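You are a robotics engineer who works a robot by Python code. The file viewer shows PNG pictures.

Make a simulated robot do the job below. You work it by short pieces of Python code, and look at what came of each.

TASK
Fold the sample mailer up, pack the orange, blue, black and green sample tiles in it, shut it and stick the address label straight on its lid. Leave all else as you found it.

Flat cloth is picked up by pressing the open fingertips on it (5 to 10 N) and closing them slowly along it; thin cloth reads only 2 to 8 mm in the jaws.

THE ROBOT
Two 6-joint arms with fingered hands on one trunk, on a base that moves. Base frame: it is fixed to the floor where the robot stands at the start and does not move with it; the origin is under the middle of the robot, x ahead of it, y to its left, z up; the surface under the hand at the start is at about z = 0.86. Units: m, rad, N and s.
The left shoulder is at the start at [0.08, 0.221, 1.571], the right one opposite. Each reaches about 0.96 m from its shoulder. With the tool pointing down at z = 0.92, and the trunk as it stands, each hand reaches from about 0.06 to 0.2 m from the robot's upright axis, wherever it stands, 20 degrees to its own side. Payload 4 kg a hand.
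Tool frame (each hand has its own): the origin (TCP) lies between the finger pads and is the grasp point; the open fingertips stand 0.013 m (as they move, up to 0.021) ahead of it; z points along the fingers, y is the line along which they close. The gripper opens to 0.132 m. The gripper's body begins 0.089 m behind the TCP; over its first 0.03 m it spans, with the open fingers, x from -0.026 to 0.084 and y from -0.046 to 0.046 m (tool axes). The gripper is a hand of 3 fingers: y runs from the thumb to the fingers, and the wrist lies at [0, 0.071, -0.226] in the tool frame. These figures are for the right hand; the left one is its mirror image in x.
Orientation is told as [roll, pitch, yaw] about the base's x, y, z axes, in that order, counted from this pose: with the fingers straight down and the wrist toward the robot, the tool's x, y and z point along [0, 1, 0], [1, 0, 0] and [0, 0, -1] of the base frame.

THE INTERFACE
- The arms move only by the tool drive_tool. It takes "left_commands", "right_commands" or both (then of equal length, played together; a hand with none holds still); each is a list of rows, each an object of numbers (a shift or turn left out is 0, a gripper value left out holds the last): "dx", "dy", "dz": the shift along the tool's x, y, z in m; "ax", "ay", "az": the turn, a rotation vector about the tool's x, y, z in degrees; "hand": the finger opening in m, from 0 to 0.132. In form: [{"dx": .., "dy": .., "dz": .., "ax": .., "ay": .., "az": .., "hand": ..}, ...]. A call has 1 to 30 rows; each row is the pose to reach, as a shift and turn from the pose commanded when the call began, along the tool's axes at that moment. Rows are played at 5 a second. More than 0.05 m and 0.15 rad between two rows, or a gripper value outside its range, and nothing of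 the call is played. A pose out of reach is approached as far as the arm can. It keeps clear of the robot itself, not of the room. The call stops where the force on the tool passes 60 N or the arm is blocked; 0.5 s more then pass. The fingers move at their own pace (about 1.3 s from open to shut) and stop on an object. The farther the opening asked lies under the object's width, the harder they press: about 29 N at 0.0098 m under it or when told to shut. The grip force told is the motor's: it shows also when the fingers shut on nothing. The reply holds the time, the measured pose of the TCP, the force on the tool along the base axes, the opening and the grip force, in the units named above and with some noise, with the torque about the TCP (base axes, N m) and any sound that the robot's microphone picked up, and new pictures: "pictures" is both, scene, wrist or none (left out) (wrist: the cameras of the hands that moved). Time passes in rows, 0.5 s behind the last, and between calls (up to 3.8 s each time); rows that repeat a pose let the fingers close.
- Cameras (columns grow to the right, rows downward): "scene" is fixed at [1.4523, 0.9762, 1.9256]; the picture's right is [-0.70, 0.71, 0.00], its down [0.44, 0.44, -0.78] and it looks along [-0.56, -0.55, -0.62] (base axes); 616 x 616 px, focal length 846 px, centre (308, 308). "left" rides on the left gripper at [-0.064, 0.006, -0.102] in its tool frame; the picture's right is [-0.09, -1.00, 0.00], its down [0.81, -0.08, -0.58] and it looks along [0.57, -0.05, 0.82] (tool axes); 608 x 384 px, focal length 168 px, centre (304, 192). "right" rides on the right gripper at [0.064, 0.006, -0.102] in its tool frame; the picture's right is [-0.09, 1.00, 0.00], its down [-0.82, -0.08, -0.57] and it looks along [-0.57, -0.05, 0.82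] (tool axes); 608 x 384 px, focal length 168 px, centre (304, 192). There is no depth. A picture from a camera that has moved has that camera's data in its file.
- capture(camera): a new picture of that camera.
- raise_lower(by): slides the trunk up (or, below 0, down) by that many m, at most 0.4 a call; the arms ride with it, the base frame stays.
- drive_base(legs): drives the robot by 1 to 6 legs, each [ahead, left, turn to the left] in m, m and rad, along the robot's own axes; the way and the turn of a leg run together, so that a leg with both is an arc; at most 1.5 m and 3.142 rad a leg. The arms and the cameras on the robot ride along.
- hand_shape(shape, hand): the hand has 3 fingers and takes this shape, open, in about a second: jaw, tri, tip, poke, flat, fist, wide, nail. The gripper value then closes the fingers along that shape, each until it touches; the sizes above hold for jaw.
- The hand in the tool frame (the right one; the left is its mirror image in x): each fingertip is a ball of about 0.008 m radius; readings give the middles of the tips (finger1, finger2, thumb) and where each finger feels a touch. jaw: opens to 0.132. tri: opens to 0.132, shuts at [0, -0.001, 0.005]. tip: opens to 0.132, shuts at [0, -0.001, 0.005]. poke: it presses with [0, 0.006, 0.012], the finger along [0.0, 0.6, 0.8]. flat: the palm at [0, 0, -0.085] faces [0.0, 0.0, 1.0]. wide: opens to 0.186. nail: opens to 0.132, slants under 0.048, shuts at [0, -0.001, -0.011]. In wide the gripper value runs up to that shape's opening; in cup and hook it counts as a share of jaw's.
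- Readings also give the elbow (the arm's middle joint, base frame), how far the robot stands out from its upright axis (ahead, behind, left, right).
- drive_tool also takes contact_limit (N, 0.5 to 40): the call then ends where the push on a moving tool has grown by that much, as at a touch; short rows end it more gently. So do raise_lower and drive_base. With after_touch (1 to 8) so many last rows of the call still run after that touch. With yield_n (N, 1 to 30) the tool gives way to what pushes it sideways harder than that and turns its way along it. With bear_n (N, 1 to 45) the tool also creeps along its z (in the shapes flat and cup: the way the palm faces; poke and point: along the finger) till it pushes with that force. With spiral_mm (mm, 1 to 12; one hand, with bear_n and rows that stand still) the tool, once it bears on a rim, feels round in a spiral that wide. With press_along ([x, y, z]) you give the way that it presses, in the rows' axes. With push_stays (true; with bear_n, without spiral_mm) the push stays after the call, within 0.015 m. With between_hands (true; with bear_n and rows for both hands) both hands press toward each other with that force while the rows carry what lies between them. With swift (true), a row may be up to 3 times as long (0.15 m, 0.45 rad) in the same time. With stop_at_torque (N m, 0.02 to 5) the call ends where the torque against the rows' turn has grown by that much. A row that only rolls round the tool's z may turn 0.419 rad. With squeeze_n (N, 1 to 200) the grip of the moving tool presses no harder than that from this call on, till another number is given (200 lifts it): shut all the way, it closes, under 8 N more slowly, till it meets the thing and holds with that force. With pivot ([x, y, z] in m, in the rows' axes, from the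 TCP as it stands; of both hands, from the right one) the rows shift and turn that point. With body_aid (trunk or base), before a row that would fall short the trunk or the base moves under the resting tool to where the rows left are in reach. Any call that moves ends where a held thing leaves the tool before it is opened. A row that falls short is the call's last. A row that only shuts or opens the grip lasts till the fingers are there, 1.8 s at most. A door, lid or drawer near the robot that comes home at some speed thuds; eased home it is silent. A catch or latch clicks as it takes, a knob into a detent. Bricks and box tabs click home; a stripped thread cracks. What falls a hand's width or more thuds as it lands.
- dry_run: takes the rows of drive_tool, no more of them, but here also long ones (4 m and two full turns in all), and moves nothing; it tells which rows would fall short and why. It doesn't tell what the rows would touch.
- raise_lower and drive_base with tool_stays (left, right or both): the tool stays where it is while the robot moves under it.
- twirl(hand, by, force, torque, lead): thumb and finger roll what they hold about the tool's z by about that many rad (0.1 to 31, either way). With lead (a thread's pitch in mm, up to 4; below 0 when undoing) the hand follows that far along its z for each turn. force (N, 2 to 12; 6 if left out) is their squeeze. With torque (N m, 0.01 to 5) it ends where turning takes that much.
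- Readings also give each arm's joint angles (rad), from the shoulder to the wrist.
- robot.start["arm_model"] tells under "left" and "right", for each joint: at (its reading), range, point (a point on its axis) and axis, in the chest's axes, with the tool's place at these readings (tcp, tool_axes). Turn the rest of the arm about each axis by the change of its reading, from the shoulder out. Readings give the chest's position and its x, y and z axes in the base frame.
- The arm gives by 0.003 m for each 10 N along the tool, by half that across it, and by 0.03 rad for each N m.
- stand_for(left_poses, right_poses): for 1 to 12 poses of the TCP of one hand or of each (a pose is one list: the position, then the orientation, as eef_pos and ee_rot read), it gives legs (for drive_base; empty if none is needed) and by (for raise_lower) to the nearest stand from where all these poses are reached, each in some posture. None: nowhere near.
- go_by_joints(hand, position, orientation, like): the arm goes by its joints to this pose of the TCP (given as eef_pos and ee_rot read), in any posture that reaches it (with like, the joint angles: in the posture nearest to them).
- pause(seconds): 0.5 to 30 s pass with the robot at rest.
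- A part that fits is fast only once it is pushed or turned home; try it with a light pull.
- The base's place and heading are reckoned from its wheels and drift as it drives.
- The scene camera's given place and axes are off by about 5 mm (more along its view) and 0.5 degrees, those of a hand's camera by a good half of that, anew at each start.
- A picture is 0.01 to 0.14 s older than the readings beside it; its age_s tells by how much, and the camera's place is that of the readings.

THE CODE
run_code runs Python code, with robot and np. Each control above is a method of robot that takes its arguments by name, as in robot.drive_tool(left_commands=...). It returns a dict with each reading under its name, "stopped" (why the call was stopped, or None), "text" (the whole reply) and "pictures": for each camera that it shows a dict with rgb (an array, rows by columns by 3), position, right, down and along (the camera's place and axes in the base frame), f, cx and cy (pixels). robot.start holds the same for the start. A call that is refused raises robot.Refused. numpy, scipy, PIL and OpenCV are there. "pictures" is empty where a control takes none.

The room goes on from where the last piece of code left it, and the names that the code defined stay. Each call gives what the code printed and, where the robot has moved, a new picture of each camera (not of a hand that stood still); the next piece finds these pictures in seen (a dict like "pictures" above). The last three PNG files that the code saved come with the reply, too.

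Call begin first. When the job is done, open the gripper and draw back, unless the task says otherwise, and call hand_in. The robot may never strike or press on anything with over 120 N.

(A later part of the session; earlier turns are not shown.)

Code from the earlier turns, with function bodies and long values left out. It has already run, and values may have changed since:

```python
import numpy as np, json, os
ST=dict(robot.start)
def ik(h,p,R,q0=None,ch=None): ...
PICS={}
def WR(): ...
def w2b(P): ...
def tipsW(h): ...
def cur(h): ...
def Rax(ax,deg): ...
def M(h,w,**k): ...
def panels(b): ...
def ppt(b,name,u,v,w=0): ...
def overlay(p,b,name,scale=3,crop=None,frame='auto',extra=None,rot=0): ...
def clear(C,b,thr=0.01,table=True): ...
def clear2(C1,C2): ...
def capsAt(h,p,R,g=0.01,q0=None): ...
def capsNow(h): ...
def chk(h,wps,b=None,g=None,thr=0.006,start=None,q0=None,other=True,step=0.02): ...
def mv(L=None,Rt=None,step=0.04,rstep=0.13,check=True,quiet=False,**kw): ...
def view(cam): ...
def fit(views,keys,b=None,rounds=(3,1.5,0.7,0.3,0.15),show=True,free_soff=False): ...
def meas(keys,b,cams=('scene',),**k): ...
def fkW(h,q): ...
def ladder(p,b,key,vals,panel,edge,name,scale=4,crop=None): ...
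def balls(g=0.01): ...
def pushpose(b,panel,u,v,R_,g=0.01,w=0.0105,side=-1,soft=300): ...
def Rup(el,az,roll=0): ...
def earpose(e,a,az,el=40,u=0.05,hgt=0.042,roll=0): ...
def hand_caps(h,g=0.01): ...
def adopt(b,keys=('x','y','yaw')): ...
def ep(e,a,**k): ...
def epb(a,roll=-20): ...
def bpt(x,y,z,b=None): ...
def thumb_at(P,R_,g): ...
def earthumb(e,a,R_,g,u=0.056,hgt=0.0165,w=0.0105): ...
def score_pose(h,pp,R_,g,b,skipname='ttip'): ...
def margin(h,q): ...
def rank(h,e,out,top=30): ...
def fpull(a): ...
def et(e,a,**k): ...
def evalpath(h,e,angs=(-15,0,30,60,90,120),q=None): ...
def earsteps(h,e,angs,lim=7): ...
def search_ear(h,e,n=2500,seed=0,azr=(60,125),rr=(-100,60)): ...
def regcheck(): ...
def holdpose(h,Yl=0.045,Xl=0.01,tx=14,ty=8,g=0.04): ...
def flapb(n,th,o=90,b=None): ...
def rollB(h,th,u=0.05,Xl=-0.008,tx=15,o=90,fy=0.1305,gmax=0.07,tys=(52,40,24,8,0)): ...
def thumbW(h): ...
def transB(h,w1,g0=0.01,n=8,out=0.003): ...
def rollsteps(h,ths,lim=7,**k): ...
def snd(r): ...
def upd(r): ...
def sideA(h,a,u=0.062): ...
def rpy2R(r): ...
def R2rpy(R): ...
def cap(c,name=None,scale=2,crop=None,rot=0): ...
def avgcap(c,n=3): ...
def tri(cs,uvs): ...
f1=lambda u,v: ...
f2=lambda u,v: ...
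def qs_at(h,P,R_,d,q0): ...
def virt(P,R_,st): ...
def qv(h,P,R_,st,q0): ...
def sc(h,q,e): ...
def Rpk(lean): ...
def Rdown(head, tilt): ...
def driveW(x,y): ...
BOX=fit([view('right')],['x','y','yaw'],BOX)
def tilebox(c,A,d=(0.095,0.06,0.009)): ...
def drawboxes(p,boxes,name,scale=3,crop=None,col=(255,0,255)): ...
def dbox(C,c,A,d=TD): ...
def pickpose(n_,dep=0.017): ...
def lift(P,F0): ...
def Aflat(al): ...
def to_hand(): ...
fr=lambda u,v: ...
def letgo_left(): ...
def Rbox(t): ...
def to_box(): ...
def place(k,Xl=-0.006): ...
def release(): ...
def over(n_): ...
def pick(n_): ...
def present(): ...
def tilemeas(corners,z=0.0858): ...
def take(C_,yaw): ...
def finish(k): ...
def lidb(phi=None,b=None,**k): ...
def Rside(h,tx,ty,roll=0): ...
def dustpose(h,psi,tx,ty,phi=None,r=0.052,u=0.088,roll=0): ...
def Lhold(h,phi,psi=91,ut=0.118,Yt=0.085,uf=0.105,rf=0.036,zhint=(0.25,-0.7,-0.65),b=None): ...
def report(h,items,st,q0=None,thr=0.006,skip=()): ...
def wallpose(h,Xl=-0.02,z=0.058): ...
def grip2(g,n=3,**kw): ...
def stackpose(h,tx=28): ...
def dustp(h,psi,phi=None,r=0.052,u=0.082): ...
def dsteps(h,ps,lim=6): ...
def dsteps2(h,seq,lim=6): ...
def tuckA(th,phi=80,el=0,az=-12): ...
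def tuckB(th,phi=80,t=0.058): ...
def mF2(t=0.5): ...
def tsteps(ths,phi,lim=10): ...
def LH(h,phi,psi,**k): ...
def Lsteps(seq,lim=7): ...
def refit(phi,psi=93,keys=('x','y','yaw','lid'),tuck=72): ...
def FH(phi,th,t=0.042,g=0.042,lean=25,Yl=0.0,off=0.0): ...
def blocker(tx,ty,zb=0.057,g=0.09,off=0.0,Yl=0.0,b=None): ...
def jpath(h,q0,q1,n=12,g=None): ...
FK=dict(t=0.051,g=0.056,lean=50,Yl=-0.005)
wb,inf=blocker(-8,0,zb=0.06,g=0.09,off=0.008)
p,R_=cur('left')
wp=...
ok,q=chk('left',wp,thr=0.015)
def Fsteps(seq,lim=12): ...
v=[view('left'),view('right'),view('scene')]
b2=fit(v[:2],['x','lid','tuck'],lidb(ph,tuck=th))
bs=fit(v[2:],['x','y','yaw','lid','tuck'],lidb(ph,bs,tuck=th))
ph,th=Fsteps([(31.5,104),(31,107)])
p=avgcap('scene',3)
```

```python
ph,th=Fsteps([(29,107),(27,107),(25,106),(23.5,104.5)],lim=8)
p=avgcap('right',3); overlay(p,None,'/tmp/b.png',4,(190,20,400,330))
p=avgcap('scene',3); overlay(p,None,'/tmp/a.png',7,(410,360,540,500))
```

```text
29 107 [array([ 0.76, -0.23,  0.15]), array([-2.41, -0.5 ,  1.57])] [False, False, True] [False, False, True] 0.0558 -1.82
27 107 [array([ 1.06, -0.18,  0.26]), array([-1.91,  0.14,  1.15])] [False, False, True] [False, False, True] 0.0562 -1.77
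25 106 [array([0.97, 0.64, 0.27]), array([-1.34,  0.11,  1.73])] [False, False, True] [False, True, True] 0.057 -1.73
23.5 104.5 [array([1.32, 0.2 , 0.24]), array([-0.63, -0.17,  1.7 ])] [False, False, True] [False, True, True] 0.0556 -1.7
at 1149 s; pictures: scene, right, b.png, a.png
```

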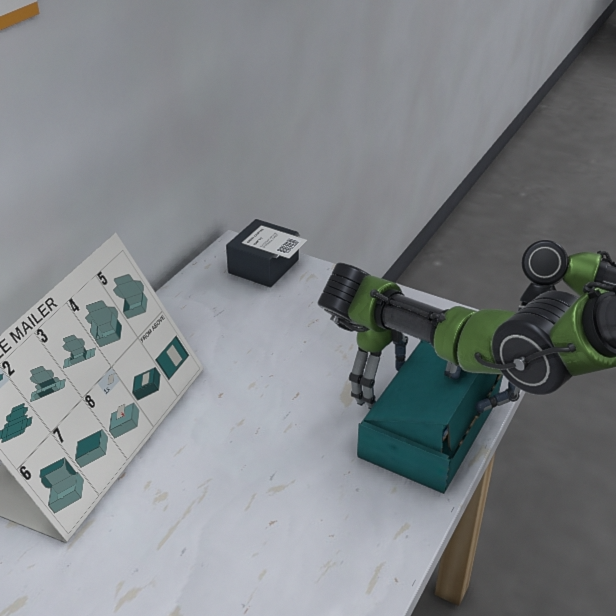

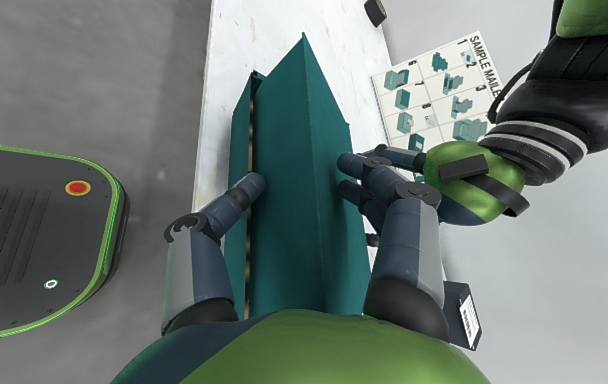

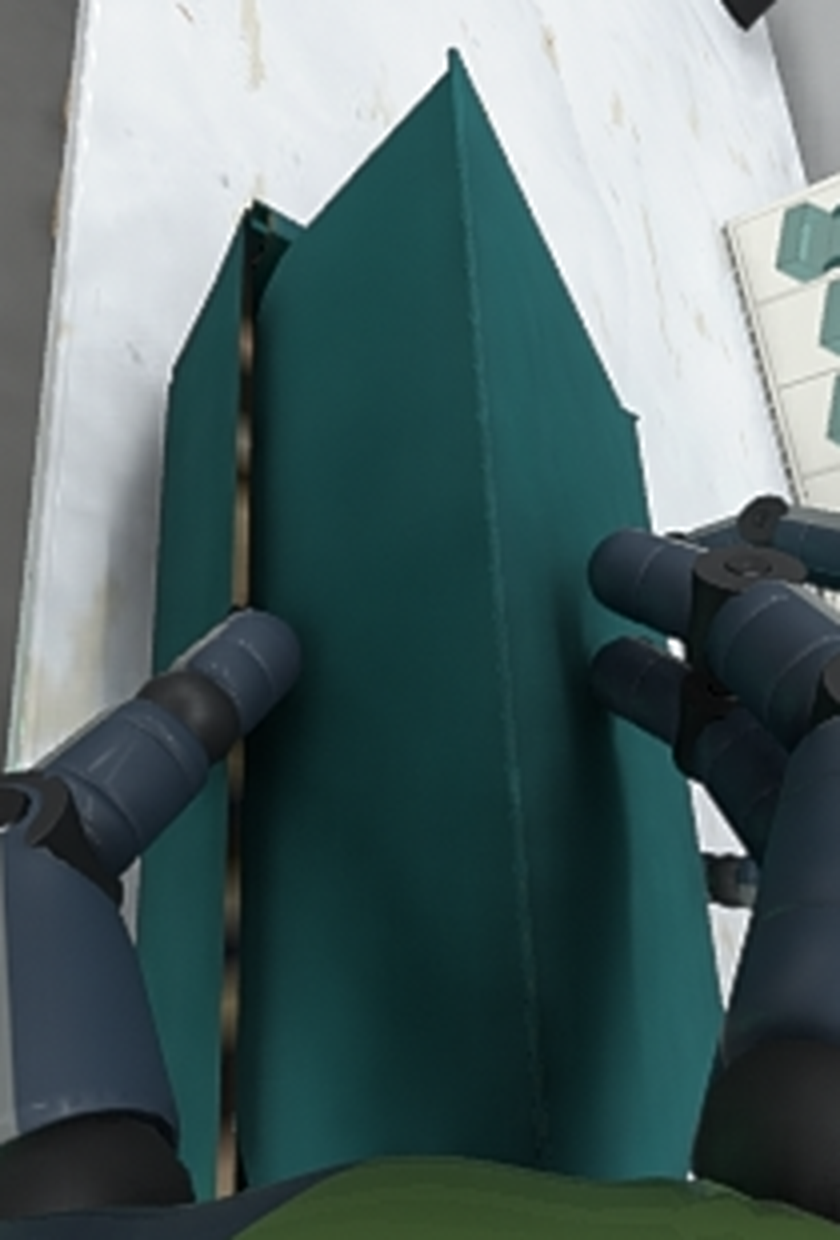

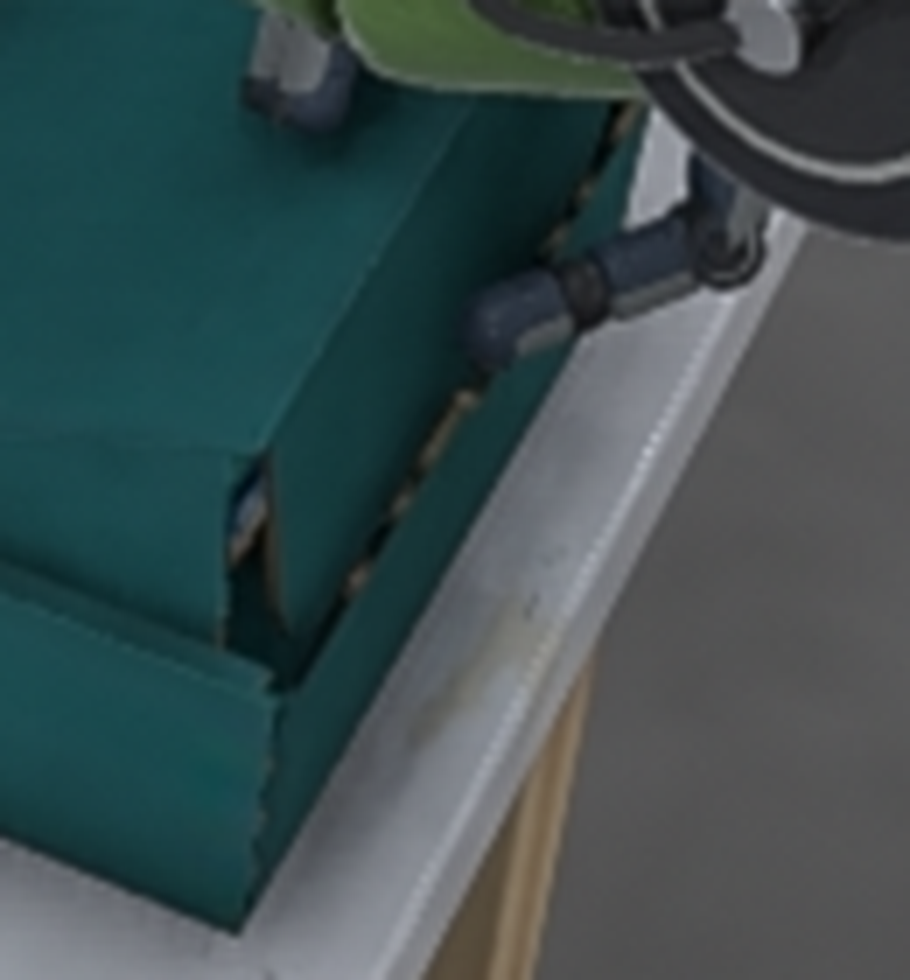

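```python
p,R0=cur('right'); fb=np.array([-0.012,0.056/2+0.008,0.005]); Cf=p+R0@fb
T=panels(lidb(23.5))['lid'][0]; loc=(Cf-T[:3,3])@T[:3,:3]; print(loc,R0.round(2))
def PH(phi,rot): 
    R_=Rax([0,1,0],rot)@R0; return (ppt(lidb(phi),'lid',loc[0],loc[1],loc[2])-R_@fb,R_)
for phi,rot in ((23.5,8),(22,14),(15,16),(8,16),(0,16)):
    w=PH(phi,rot); C,q,e=capsAt('right',*w,0.056); print(phi,rot,round(e,4),q.round(2),clear(C,lidb(phi,tuck=90+phi/2),0.008),(w[0]+w[1]@balls(0.056)[2]).round(3),clear2(C,capsNow('left')))
```

```text
[ 0.10599605 -0.01194763 -0.01023252] [[-0.52  0.75  0.42]
 [ 0.64  0.01  0.77]
 [ 0.57  0.67 -0.48]]
23.5 8 0.0 [-0.09 -0.06  0.    1.72  0.68 -1.83 -0.32] {'lid': ('ftip', 0.001), 'tuck': ('ttip', 0.005)} [-0.192  0.05   0.098] ('fmid', 'boxy', 0.082)
22 14 0.0 [-0.09 -0.02  0.    1.68  0.72 -1.92 -0.25] {'lid': ('ftip', 0.001)} [-0.197  0.05   0.102] ('fmid', 'boxy', 0.08)
15 16 0.0 [-0.09 -0.02  0.    1.65  0.72 -1.92 -0.24] {'lid': ('ftip', 0.001)} [-0.203  0.05   0.093] ('fmid', 'boxy', 0.088)
8 16 0.0 [-0.09 -0.03  0.    1.62  0.71 -1.9  -0.27] {'lid': ('ftip', 0.001)} [-0.206  0.05   0.08 ] ('fmid', 'boxy', 0.097)
0 16 0.0 [-0.09 -0.03  0.    1.58  0.71 -1.86 -0.3 ] {'lid': ('ftip', 0.001)} [-0.209  0.05   0.066] ('fmid', 'tmid', 0.104)
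at 1149 s; pictures: none, as the robot has not moved
```

```python
for phi,rot in ((23.5,8),(22,14),(19,16),(15,16),(11,16),(8,16),(5,16),(3,16)):
    r=M('right',[PH(phi,rot)],step=0.004,rstep=0.05,quiet=True); F=mF2()
    print(phi,F[0],[t is not None for t in F[1] or []],[t is not None for t in F[2] or []],ST['right_finger_gap'])
    if max(np.linalg.norm(F[0][0]),np.linalg.norm(F[0][1]))>7 or r['stopped']: print('halt'); break
p=avgcap('right',3); overlay(p,None,'/tmp/b.png',3,(150,0,450,330))
p=avgcap('scene',3); overlay(p,None,'/tmp/a.png',5,(345,330,545,500))
```

```text
23.5 [array([1.24, 0.18, 0.52]), array([0.43, 0.14, 0.54])] [False, False, True] [False, True, False] 0.056
22 [array([ 0.79, -0.22,  0.17]), array([ 1.64, -0.62,  2.38])] [False, False, True] [False, True, False] 0.057
19 [array([ 0.47,  0.07, -0.19]), array([ 1.66, -0.47,  2.53])] [False, False, True] [False, True, False] 0.0558
15 [array([ 0.1 , -0.35,  0.06]), array([1.67, 0.58, 2.83])] [] [False, True, False] 0.0562
11 [array([0.02, 0.04, 0.36]), array([ 1.76, -0.8 ,  1.93])] [] [False, True, False] 0.0563
8 [array([ 0.02, -0.15, -0.26]), array([ 0.84, -0.19,  2.01])] [] [False, True, False] 0.056
5 [array([-0.18, -0.27, -0.16]), array([0.6 , 0.23, 2.08])] [False, False, True] [False, True, False] 0.0559
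3 [array([ 0.42, -0.36, -0.06]), array([0.55, 0.14, 1.48])] [False, False, True] [False, True, False] 0.0563
at 1160 s; pictures: scene, right, left, b.png, a.png
```

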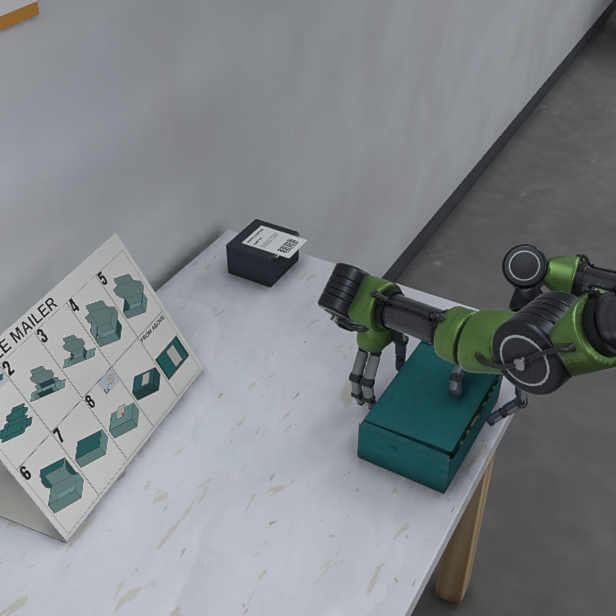

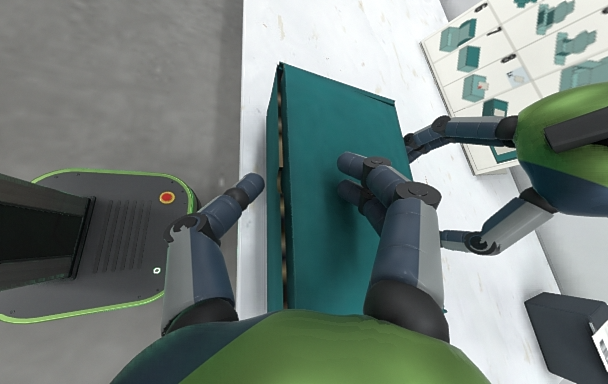

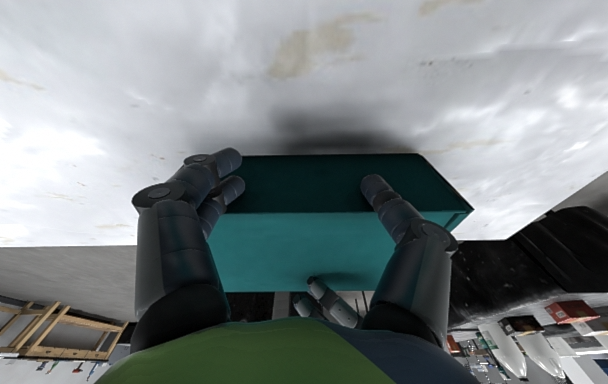

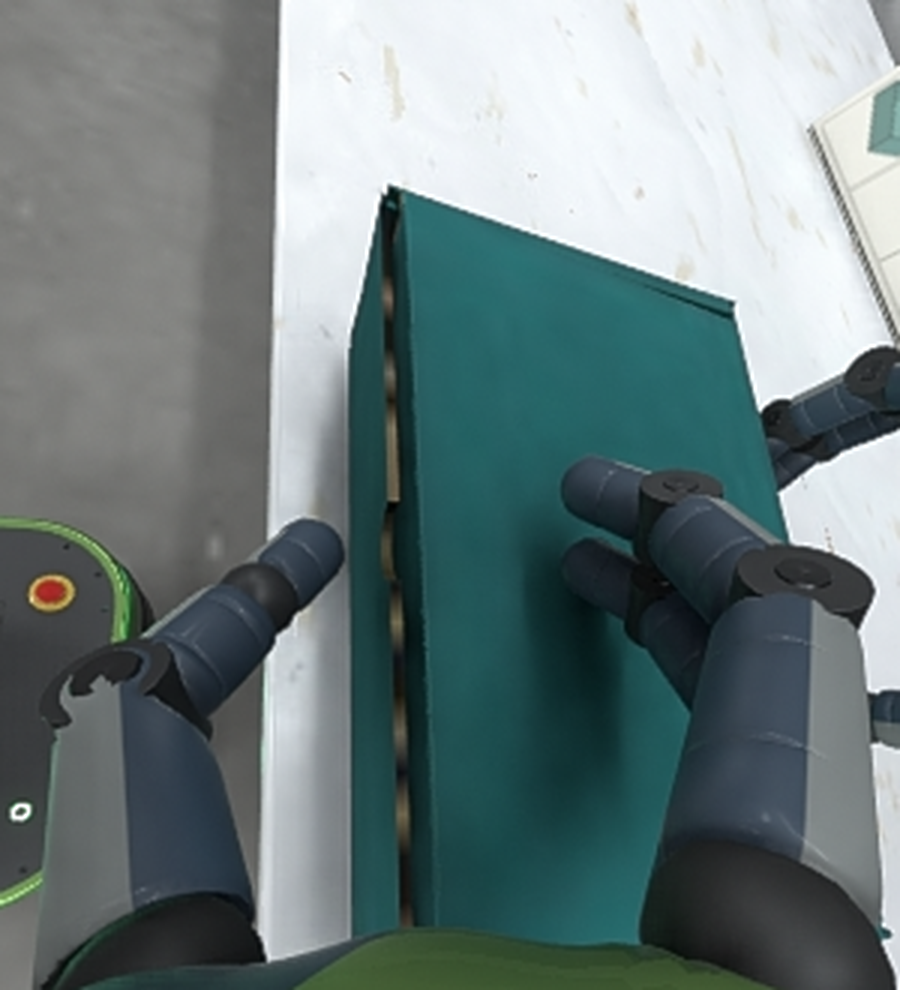

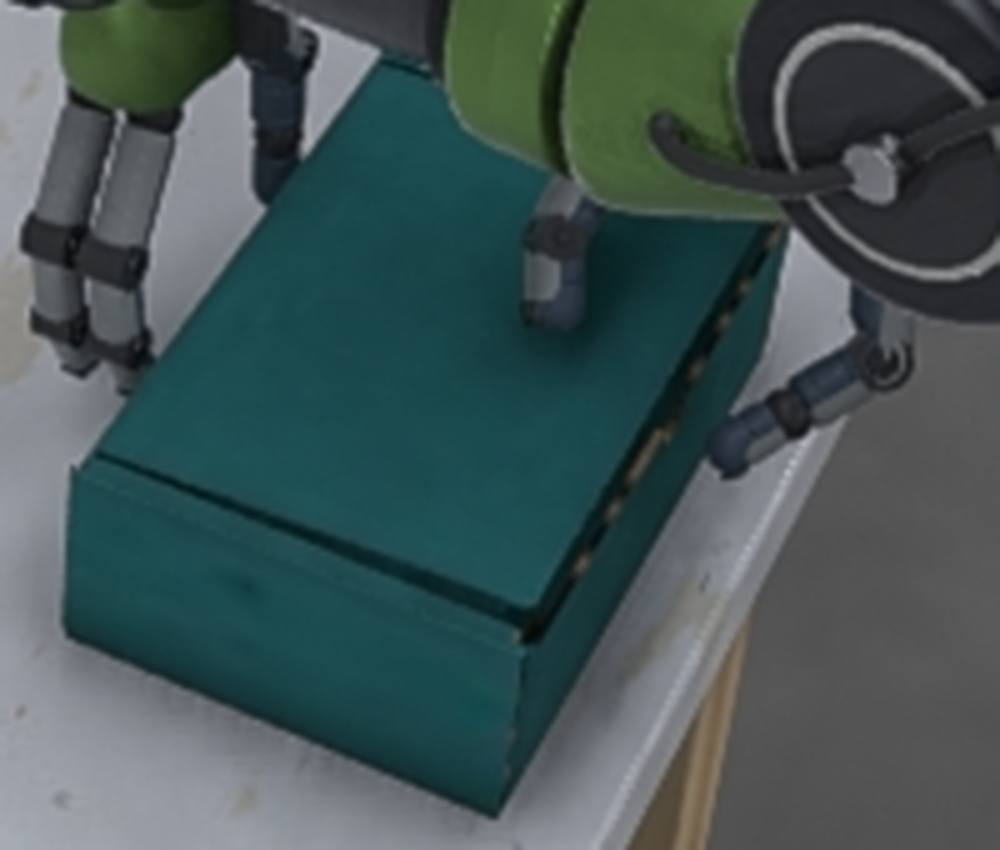

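```python
for phi in (2,1,0,-0.7,-1.4,-2.1,-2.8,-3.5):
    r=M('right',[PH(phi,16)],step=0.002,rstep=0.05,quiet=True); F=mF2()
    print(phi,F[0],tipsW('right')[1].round(4),ST['right_finger_gap'])
    if max(np.linalg.norm(F[0][0]),np.linalg.norm(F[0][1]))>6.5 or r['stopped']: print('halt'); break
p=avgcap('right',3); overlay(p,None,'/tmp/b.png',3,(150,0,450,330))
p=avgcap('scene',3); overlay(p,None,'/tmp/a.png',5,(345,330,545,500))
```

```text
2 [array([0.47, 0.03, 0.32]), array([0.25, 0.1 , 2.07])] [-0.138   0.0438  0.0926] 0.0563
1 [array([0.28, 0.18, 0.19]), array([ 0.52, -0.3 ,  1.95])] [-0.1384  0.0449  0.0922] 0.0563
0 [array([-0.05, -0.26,  0.08]), array([0.38, 0.11, 1.97])] [-0.1379  0.0429  0.0879] 0.0562
-0.7 [array([0.07, 0.16, 0.06]), array([0.54, 0.49, 1.64])] [-0.1385  0.0426  0.088 ] 0.0563
-1.4 [array([ 0.29, -0.39,  0.3 ]), array([ 0.55, -0.37,  1.47])] [-0.137   0.0427  0.0867] 0.0555
-2.1 [array([ 0.36, -0.22, -0.13]), array([-0.17, -0.07,  2.91])] [-0.1389  0.043   0.0852] 0.0559
-2.8 [array([ 0.58,  0.04, -0.28]), array([-1.23, -0.54,  5.59])] [-0.1377  0.0428  0.087 ] 0.0565
-3.5 [array([ 1.2 ,  0.31, -0.47]), array([-2.04,  0.8 ,  8.05])] [-0.1378  0.0428  0.0864] 0.0563
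halt
at 1170 s; pictures: scene, right, b.png, a.png
```

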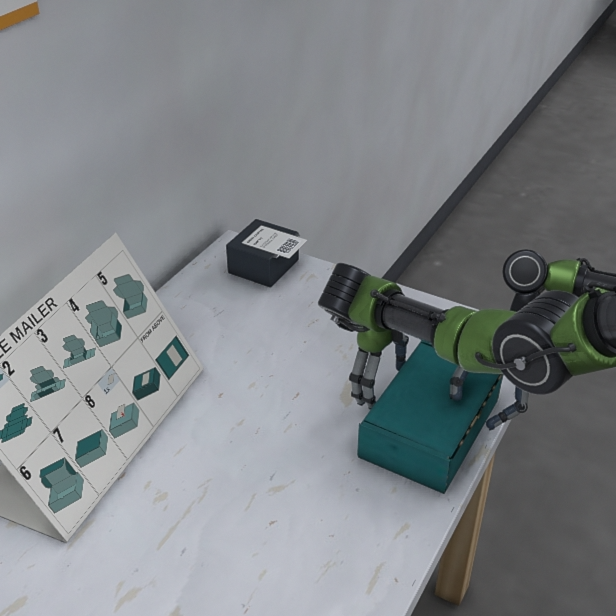

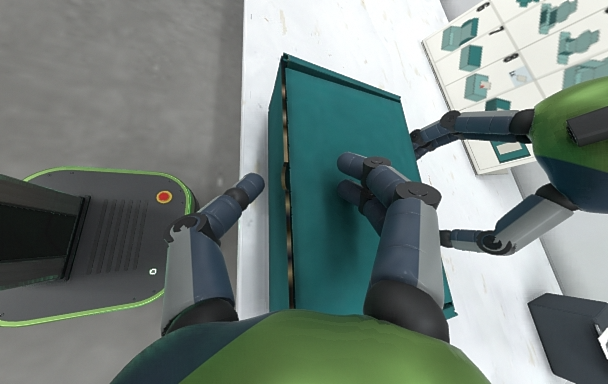

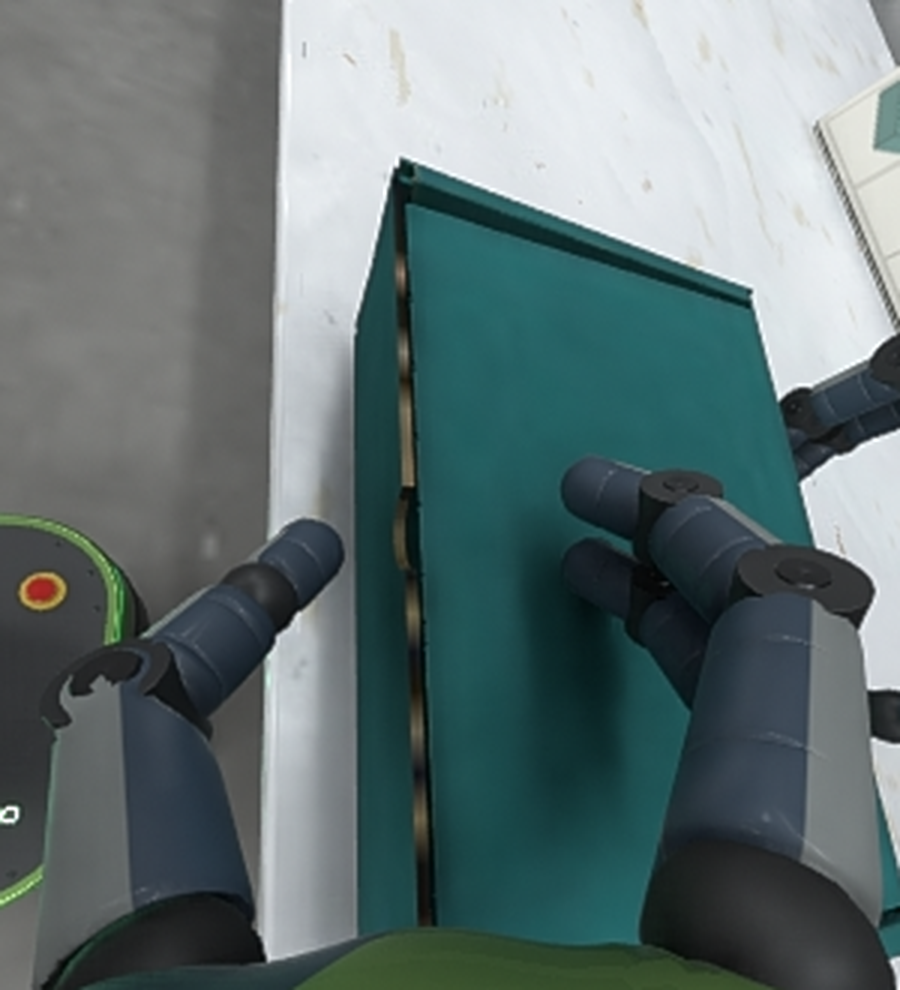

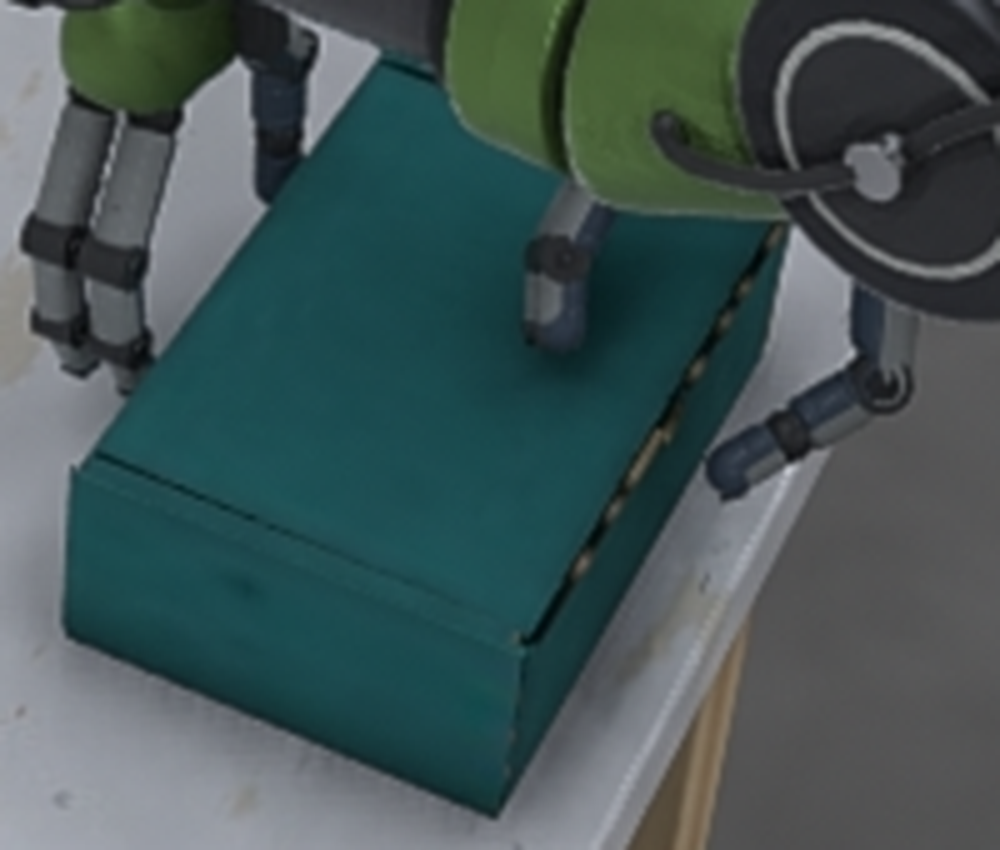

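```python
print(mF2(4.0))
for phi in (-2,-1,0,1,2.5,5):
    r=M('right',[PH(phi,16)],step=0.002,rstep=0.05,quiet=True); F=mF2()
    print(phi,F[0],tipsW('right')[1].round(4),F[2])
print(mF2(3.0))
p=avgcap('right',3); overlay(p,None,'/tmp/b.png',3,(150,0,450,330))
p=avgcap('scene',3); overlay(p,None,'/tmp/a.png',5,(345,330,545,500))
```

```text
([array([0.74, 0.1 , 0.  ]), array([-2.23,  0.64,  8.35])], [None, None, [0.0077, -0.0546, 0.006]], [None, [-0.0153, 0.0371, 0.015], None])
-2 [array([ 0.45,  0.34, -0.02]), array([-0.56, -0.16,  4.32])] [-0.1384  0.0428  0.0856] [None, [-0.0158, 0.0358, 0.0154], None]
-1 [array([ 0.63, -0.24,  0.27]), array([-0.59, -0.09,  0.08])] [-0.1406  0.0423  0.0864] None
0 [array([ 0.33, -0.19, -0.19]), array([-0.28,  0.29,  0.11])] [-0.1401  0.0433  0.0886] None
1 [array([0.43, 0.16, 0.1 ]), array([ 0.54, -0.34,  0.37])] [-0.1391  0.043   0.0894] None
2.5 [array([ 0.16,  0.63, -0.03]), array([-0.17,  0.08, -0.11])] [-0.1381  0.0434  0.0916] None
5 [array([ 0.8 ,  0.14, -0.25]), array([ 0.16, -0.2 ,  0.45])] [-0.1383  0.0427  0.0968] None
([array([ 0.38,  0.09, -0.24]), array([0.08, 0.03, 0.11])], None, None)
at 1185 s; pictures: scene, right, b.png, a.png
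```

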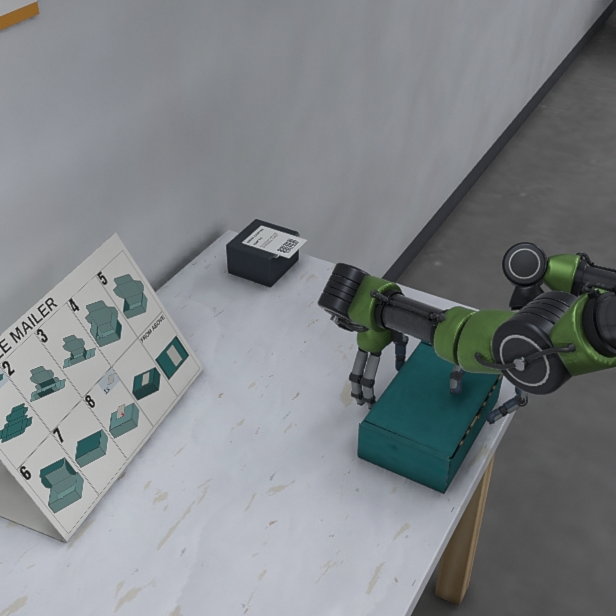

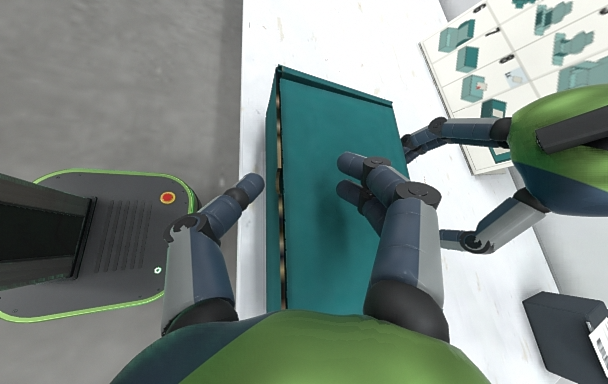

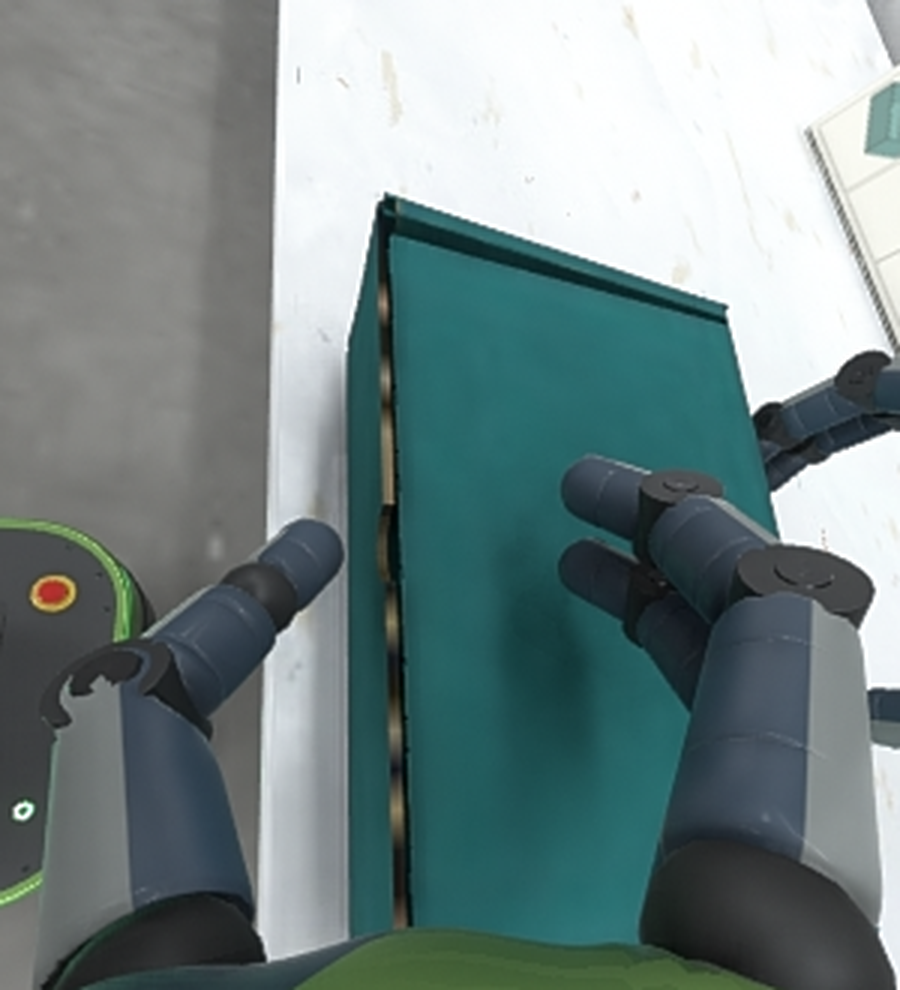

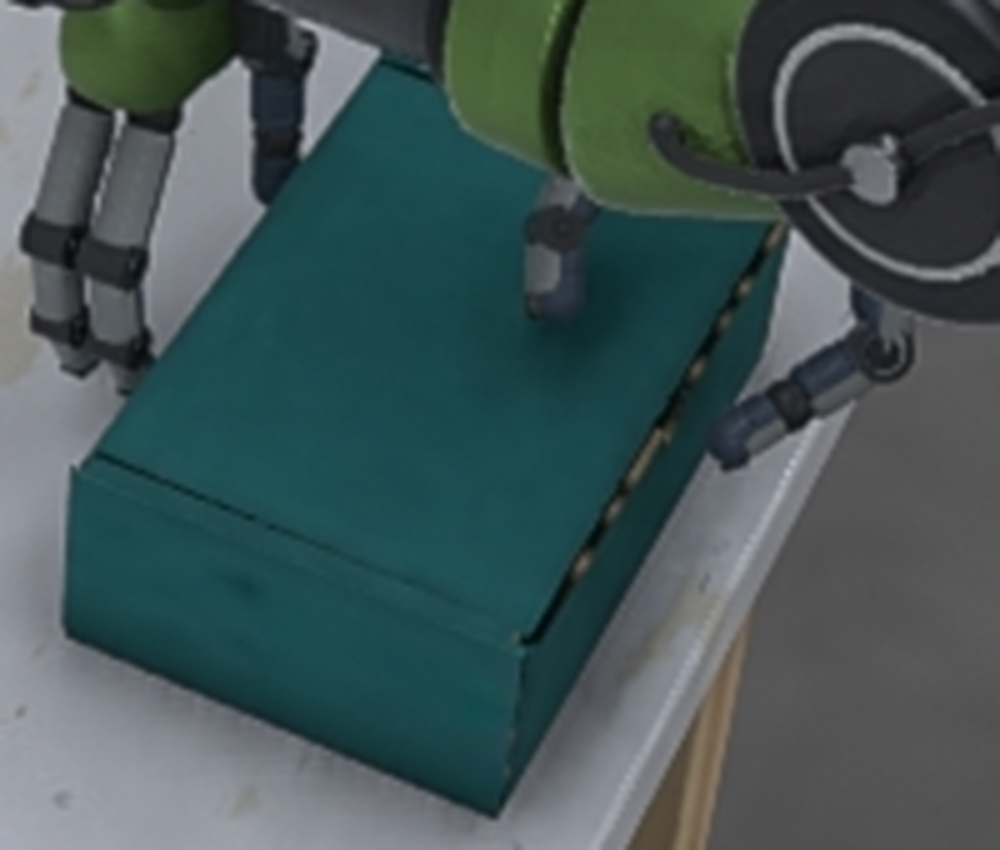

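```python
BOX=lidb(-1.0,tuck=90); bs=lidb(-1.0,bs,tuck=90)
p,R_=cur('left')
wl=[(p+[0.006,0,0.0],R_),(p+[0.006,0,0.05],R_),(np.array([-0.03,0.22,0.2]),Rside('left',10,10))]
pr,Rr=cur('right')
wr=[(pr+[0,-0.01,0.04],Rax([0,1,0],-8)@Rr),(pr+[0,-0.12,0.07],Rax([0,1,0],-12)@Rr)]
print(chk('left',wl,thr=0.004)[0],chk('right',wr,thr=0.004)[0])
r=mv(L=wl,Rt=wr,step=0.02,quiet=True)
bs=meas(['x','y','yaw','lid','front','back'],bs)
overlay(PICS['scene'],bs,'/tmp/a.png',4,(340,300,560,520))
p=avgcap('scene',4); overlay(p,None,'/tmp/b.png',10,(215,205,320,295)); overlay(p,None,'/tmp/c.png',9,(90,320,210,445))
```

```text
left ikerr 0.0 jump 0.13 qend [ 0.1   0.31  0.    1.63  0.91 -1.77  1.65] hits {} other ('ttip', 'fmid', 0.103)
right ikerr 0.0126 jump 0.06 qend [ 0.25 -0.14  0.    1.89  0.64 -2.01 -0.58] hits {} other ('ftip', 'boxy', 0.09)
True False
NOT MOVED: path problem right 0.012562962953048594 0.06054824229753075
[[-0.09 -0.06  0.    1.67  0.7  -1.88 -0.29]
 [-0.08 -0.08  0.    1.73  0.7  -1.88 -0.3 ]
 [-0.07 -0.1   0.    1.79  0.69 -1.87 -0.31]
 [-0.02 -0.11  0.    1.81  0.68 -1.91 -0.35]
 [ 0.03 -0.12  0.    1.83  0.67 -1.94 -0.4 ]
 [ 0.09 -0.12  0.    1.85  0.67 -1.98 -0.44]
 [ 0.14 -0.12  0.    1.86  0.66 -2.01 -0.49]
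 [ 0.19 -0.13  0.    1.88  0.65 -2.01 -0.53]
 [ 0.25 -0.14  0.    1.89  0.64 -2.01 -0.58]
 [ 0.25 -0.14  0.    1.89  0.64 -2.01 -0.58]
 [ 0.25 -0.14  0.    1.89  0.64 -2.01 -0.58]
 [ 0.25 -0.14  0.    1.89  0.64 -2.01 -0.58]
 [ 0.25 -0.14  0.    1.89  0.64 -2.01 -0.58]
 [ 0.25 -0.14  0.    1.89  0.64 -2.01 -0.58]]
Traceback (most recent call last):
  File "code198", line 8, in <module>
    r=mv(L=wl,Rt=wr,step=0.02,quiet=True)
  File "code43", line 12, in mv
    print('NOT MOVED: path problem',h,worst,jump); print(qs.round(2)); raise RuntimeError('path')
                                                                       ^^^^^^^^^^^^^^^^^^^^^^^^^^
RuntimeError: path
at 1185 s; pictures: none, as the robot has not moved
```

```python
pr,Rr=cur('right'); mid=(pr+[0,-0.01,0.045],Rax([0,1,0],-10)@Rr)
qm,e=ik('right',w2b(mid[0]),WR()@mid[1]); 
end=(np.array([-0.08,-0.17,0.22]),Rside('right',25,10))
qe,e=ik('right',w2b(end[0]),WR()@end[1],np.array([0.3,0,0,1.5,1.0,-1.5,1.5])); print(qe.round(2),e)
wr=[mid]+jpath('right',qm,qe)
ok=chk('right',wr,thr=0.015)[0]
if ok:
    r=M('left',wl,step=0.02,quiet=True); r=M('right',wr,step=0.03,quiet=True)
    bs=meas(['x','y','yaw','lid','front','back'],bs)
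    overlay(PICS['scene'],bs,'/tmp/a.png',4,(340,300,560,520))
    p=avgcap('scene',4); overlay(p,None,'/tmp/b.png',10,(215,205,320,295)); overlay(p,None,'/tmp/c.png',9,(90,320,210,445))
```

```text
[ 0.31  0.07  0.    1.96  0.98 -1.8   1.42] 2.1781566119988103e-15
right ikerr 0.0 jump 0.07 qend [ 0.31  0.07  0.    1.96  0.98 -1.8   1.42] hits {} other ('ftip', 'palm', 0.059)
cost 20 -> 9 {'x': -0.1033, 'y': 0.0508, 'yaw': 0.3, 'lid': 83.9, 'front': 96.6, 'back': 91.1}
at 1194 s; pictures: scene, right, left, a.png, b.png, c.png
```

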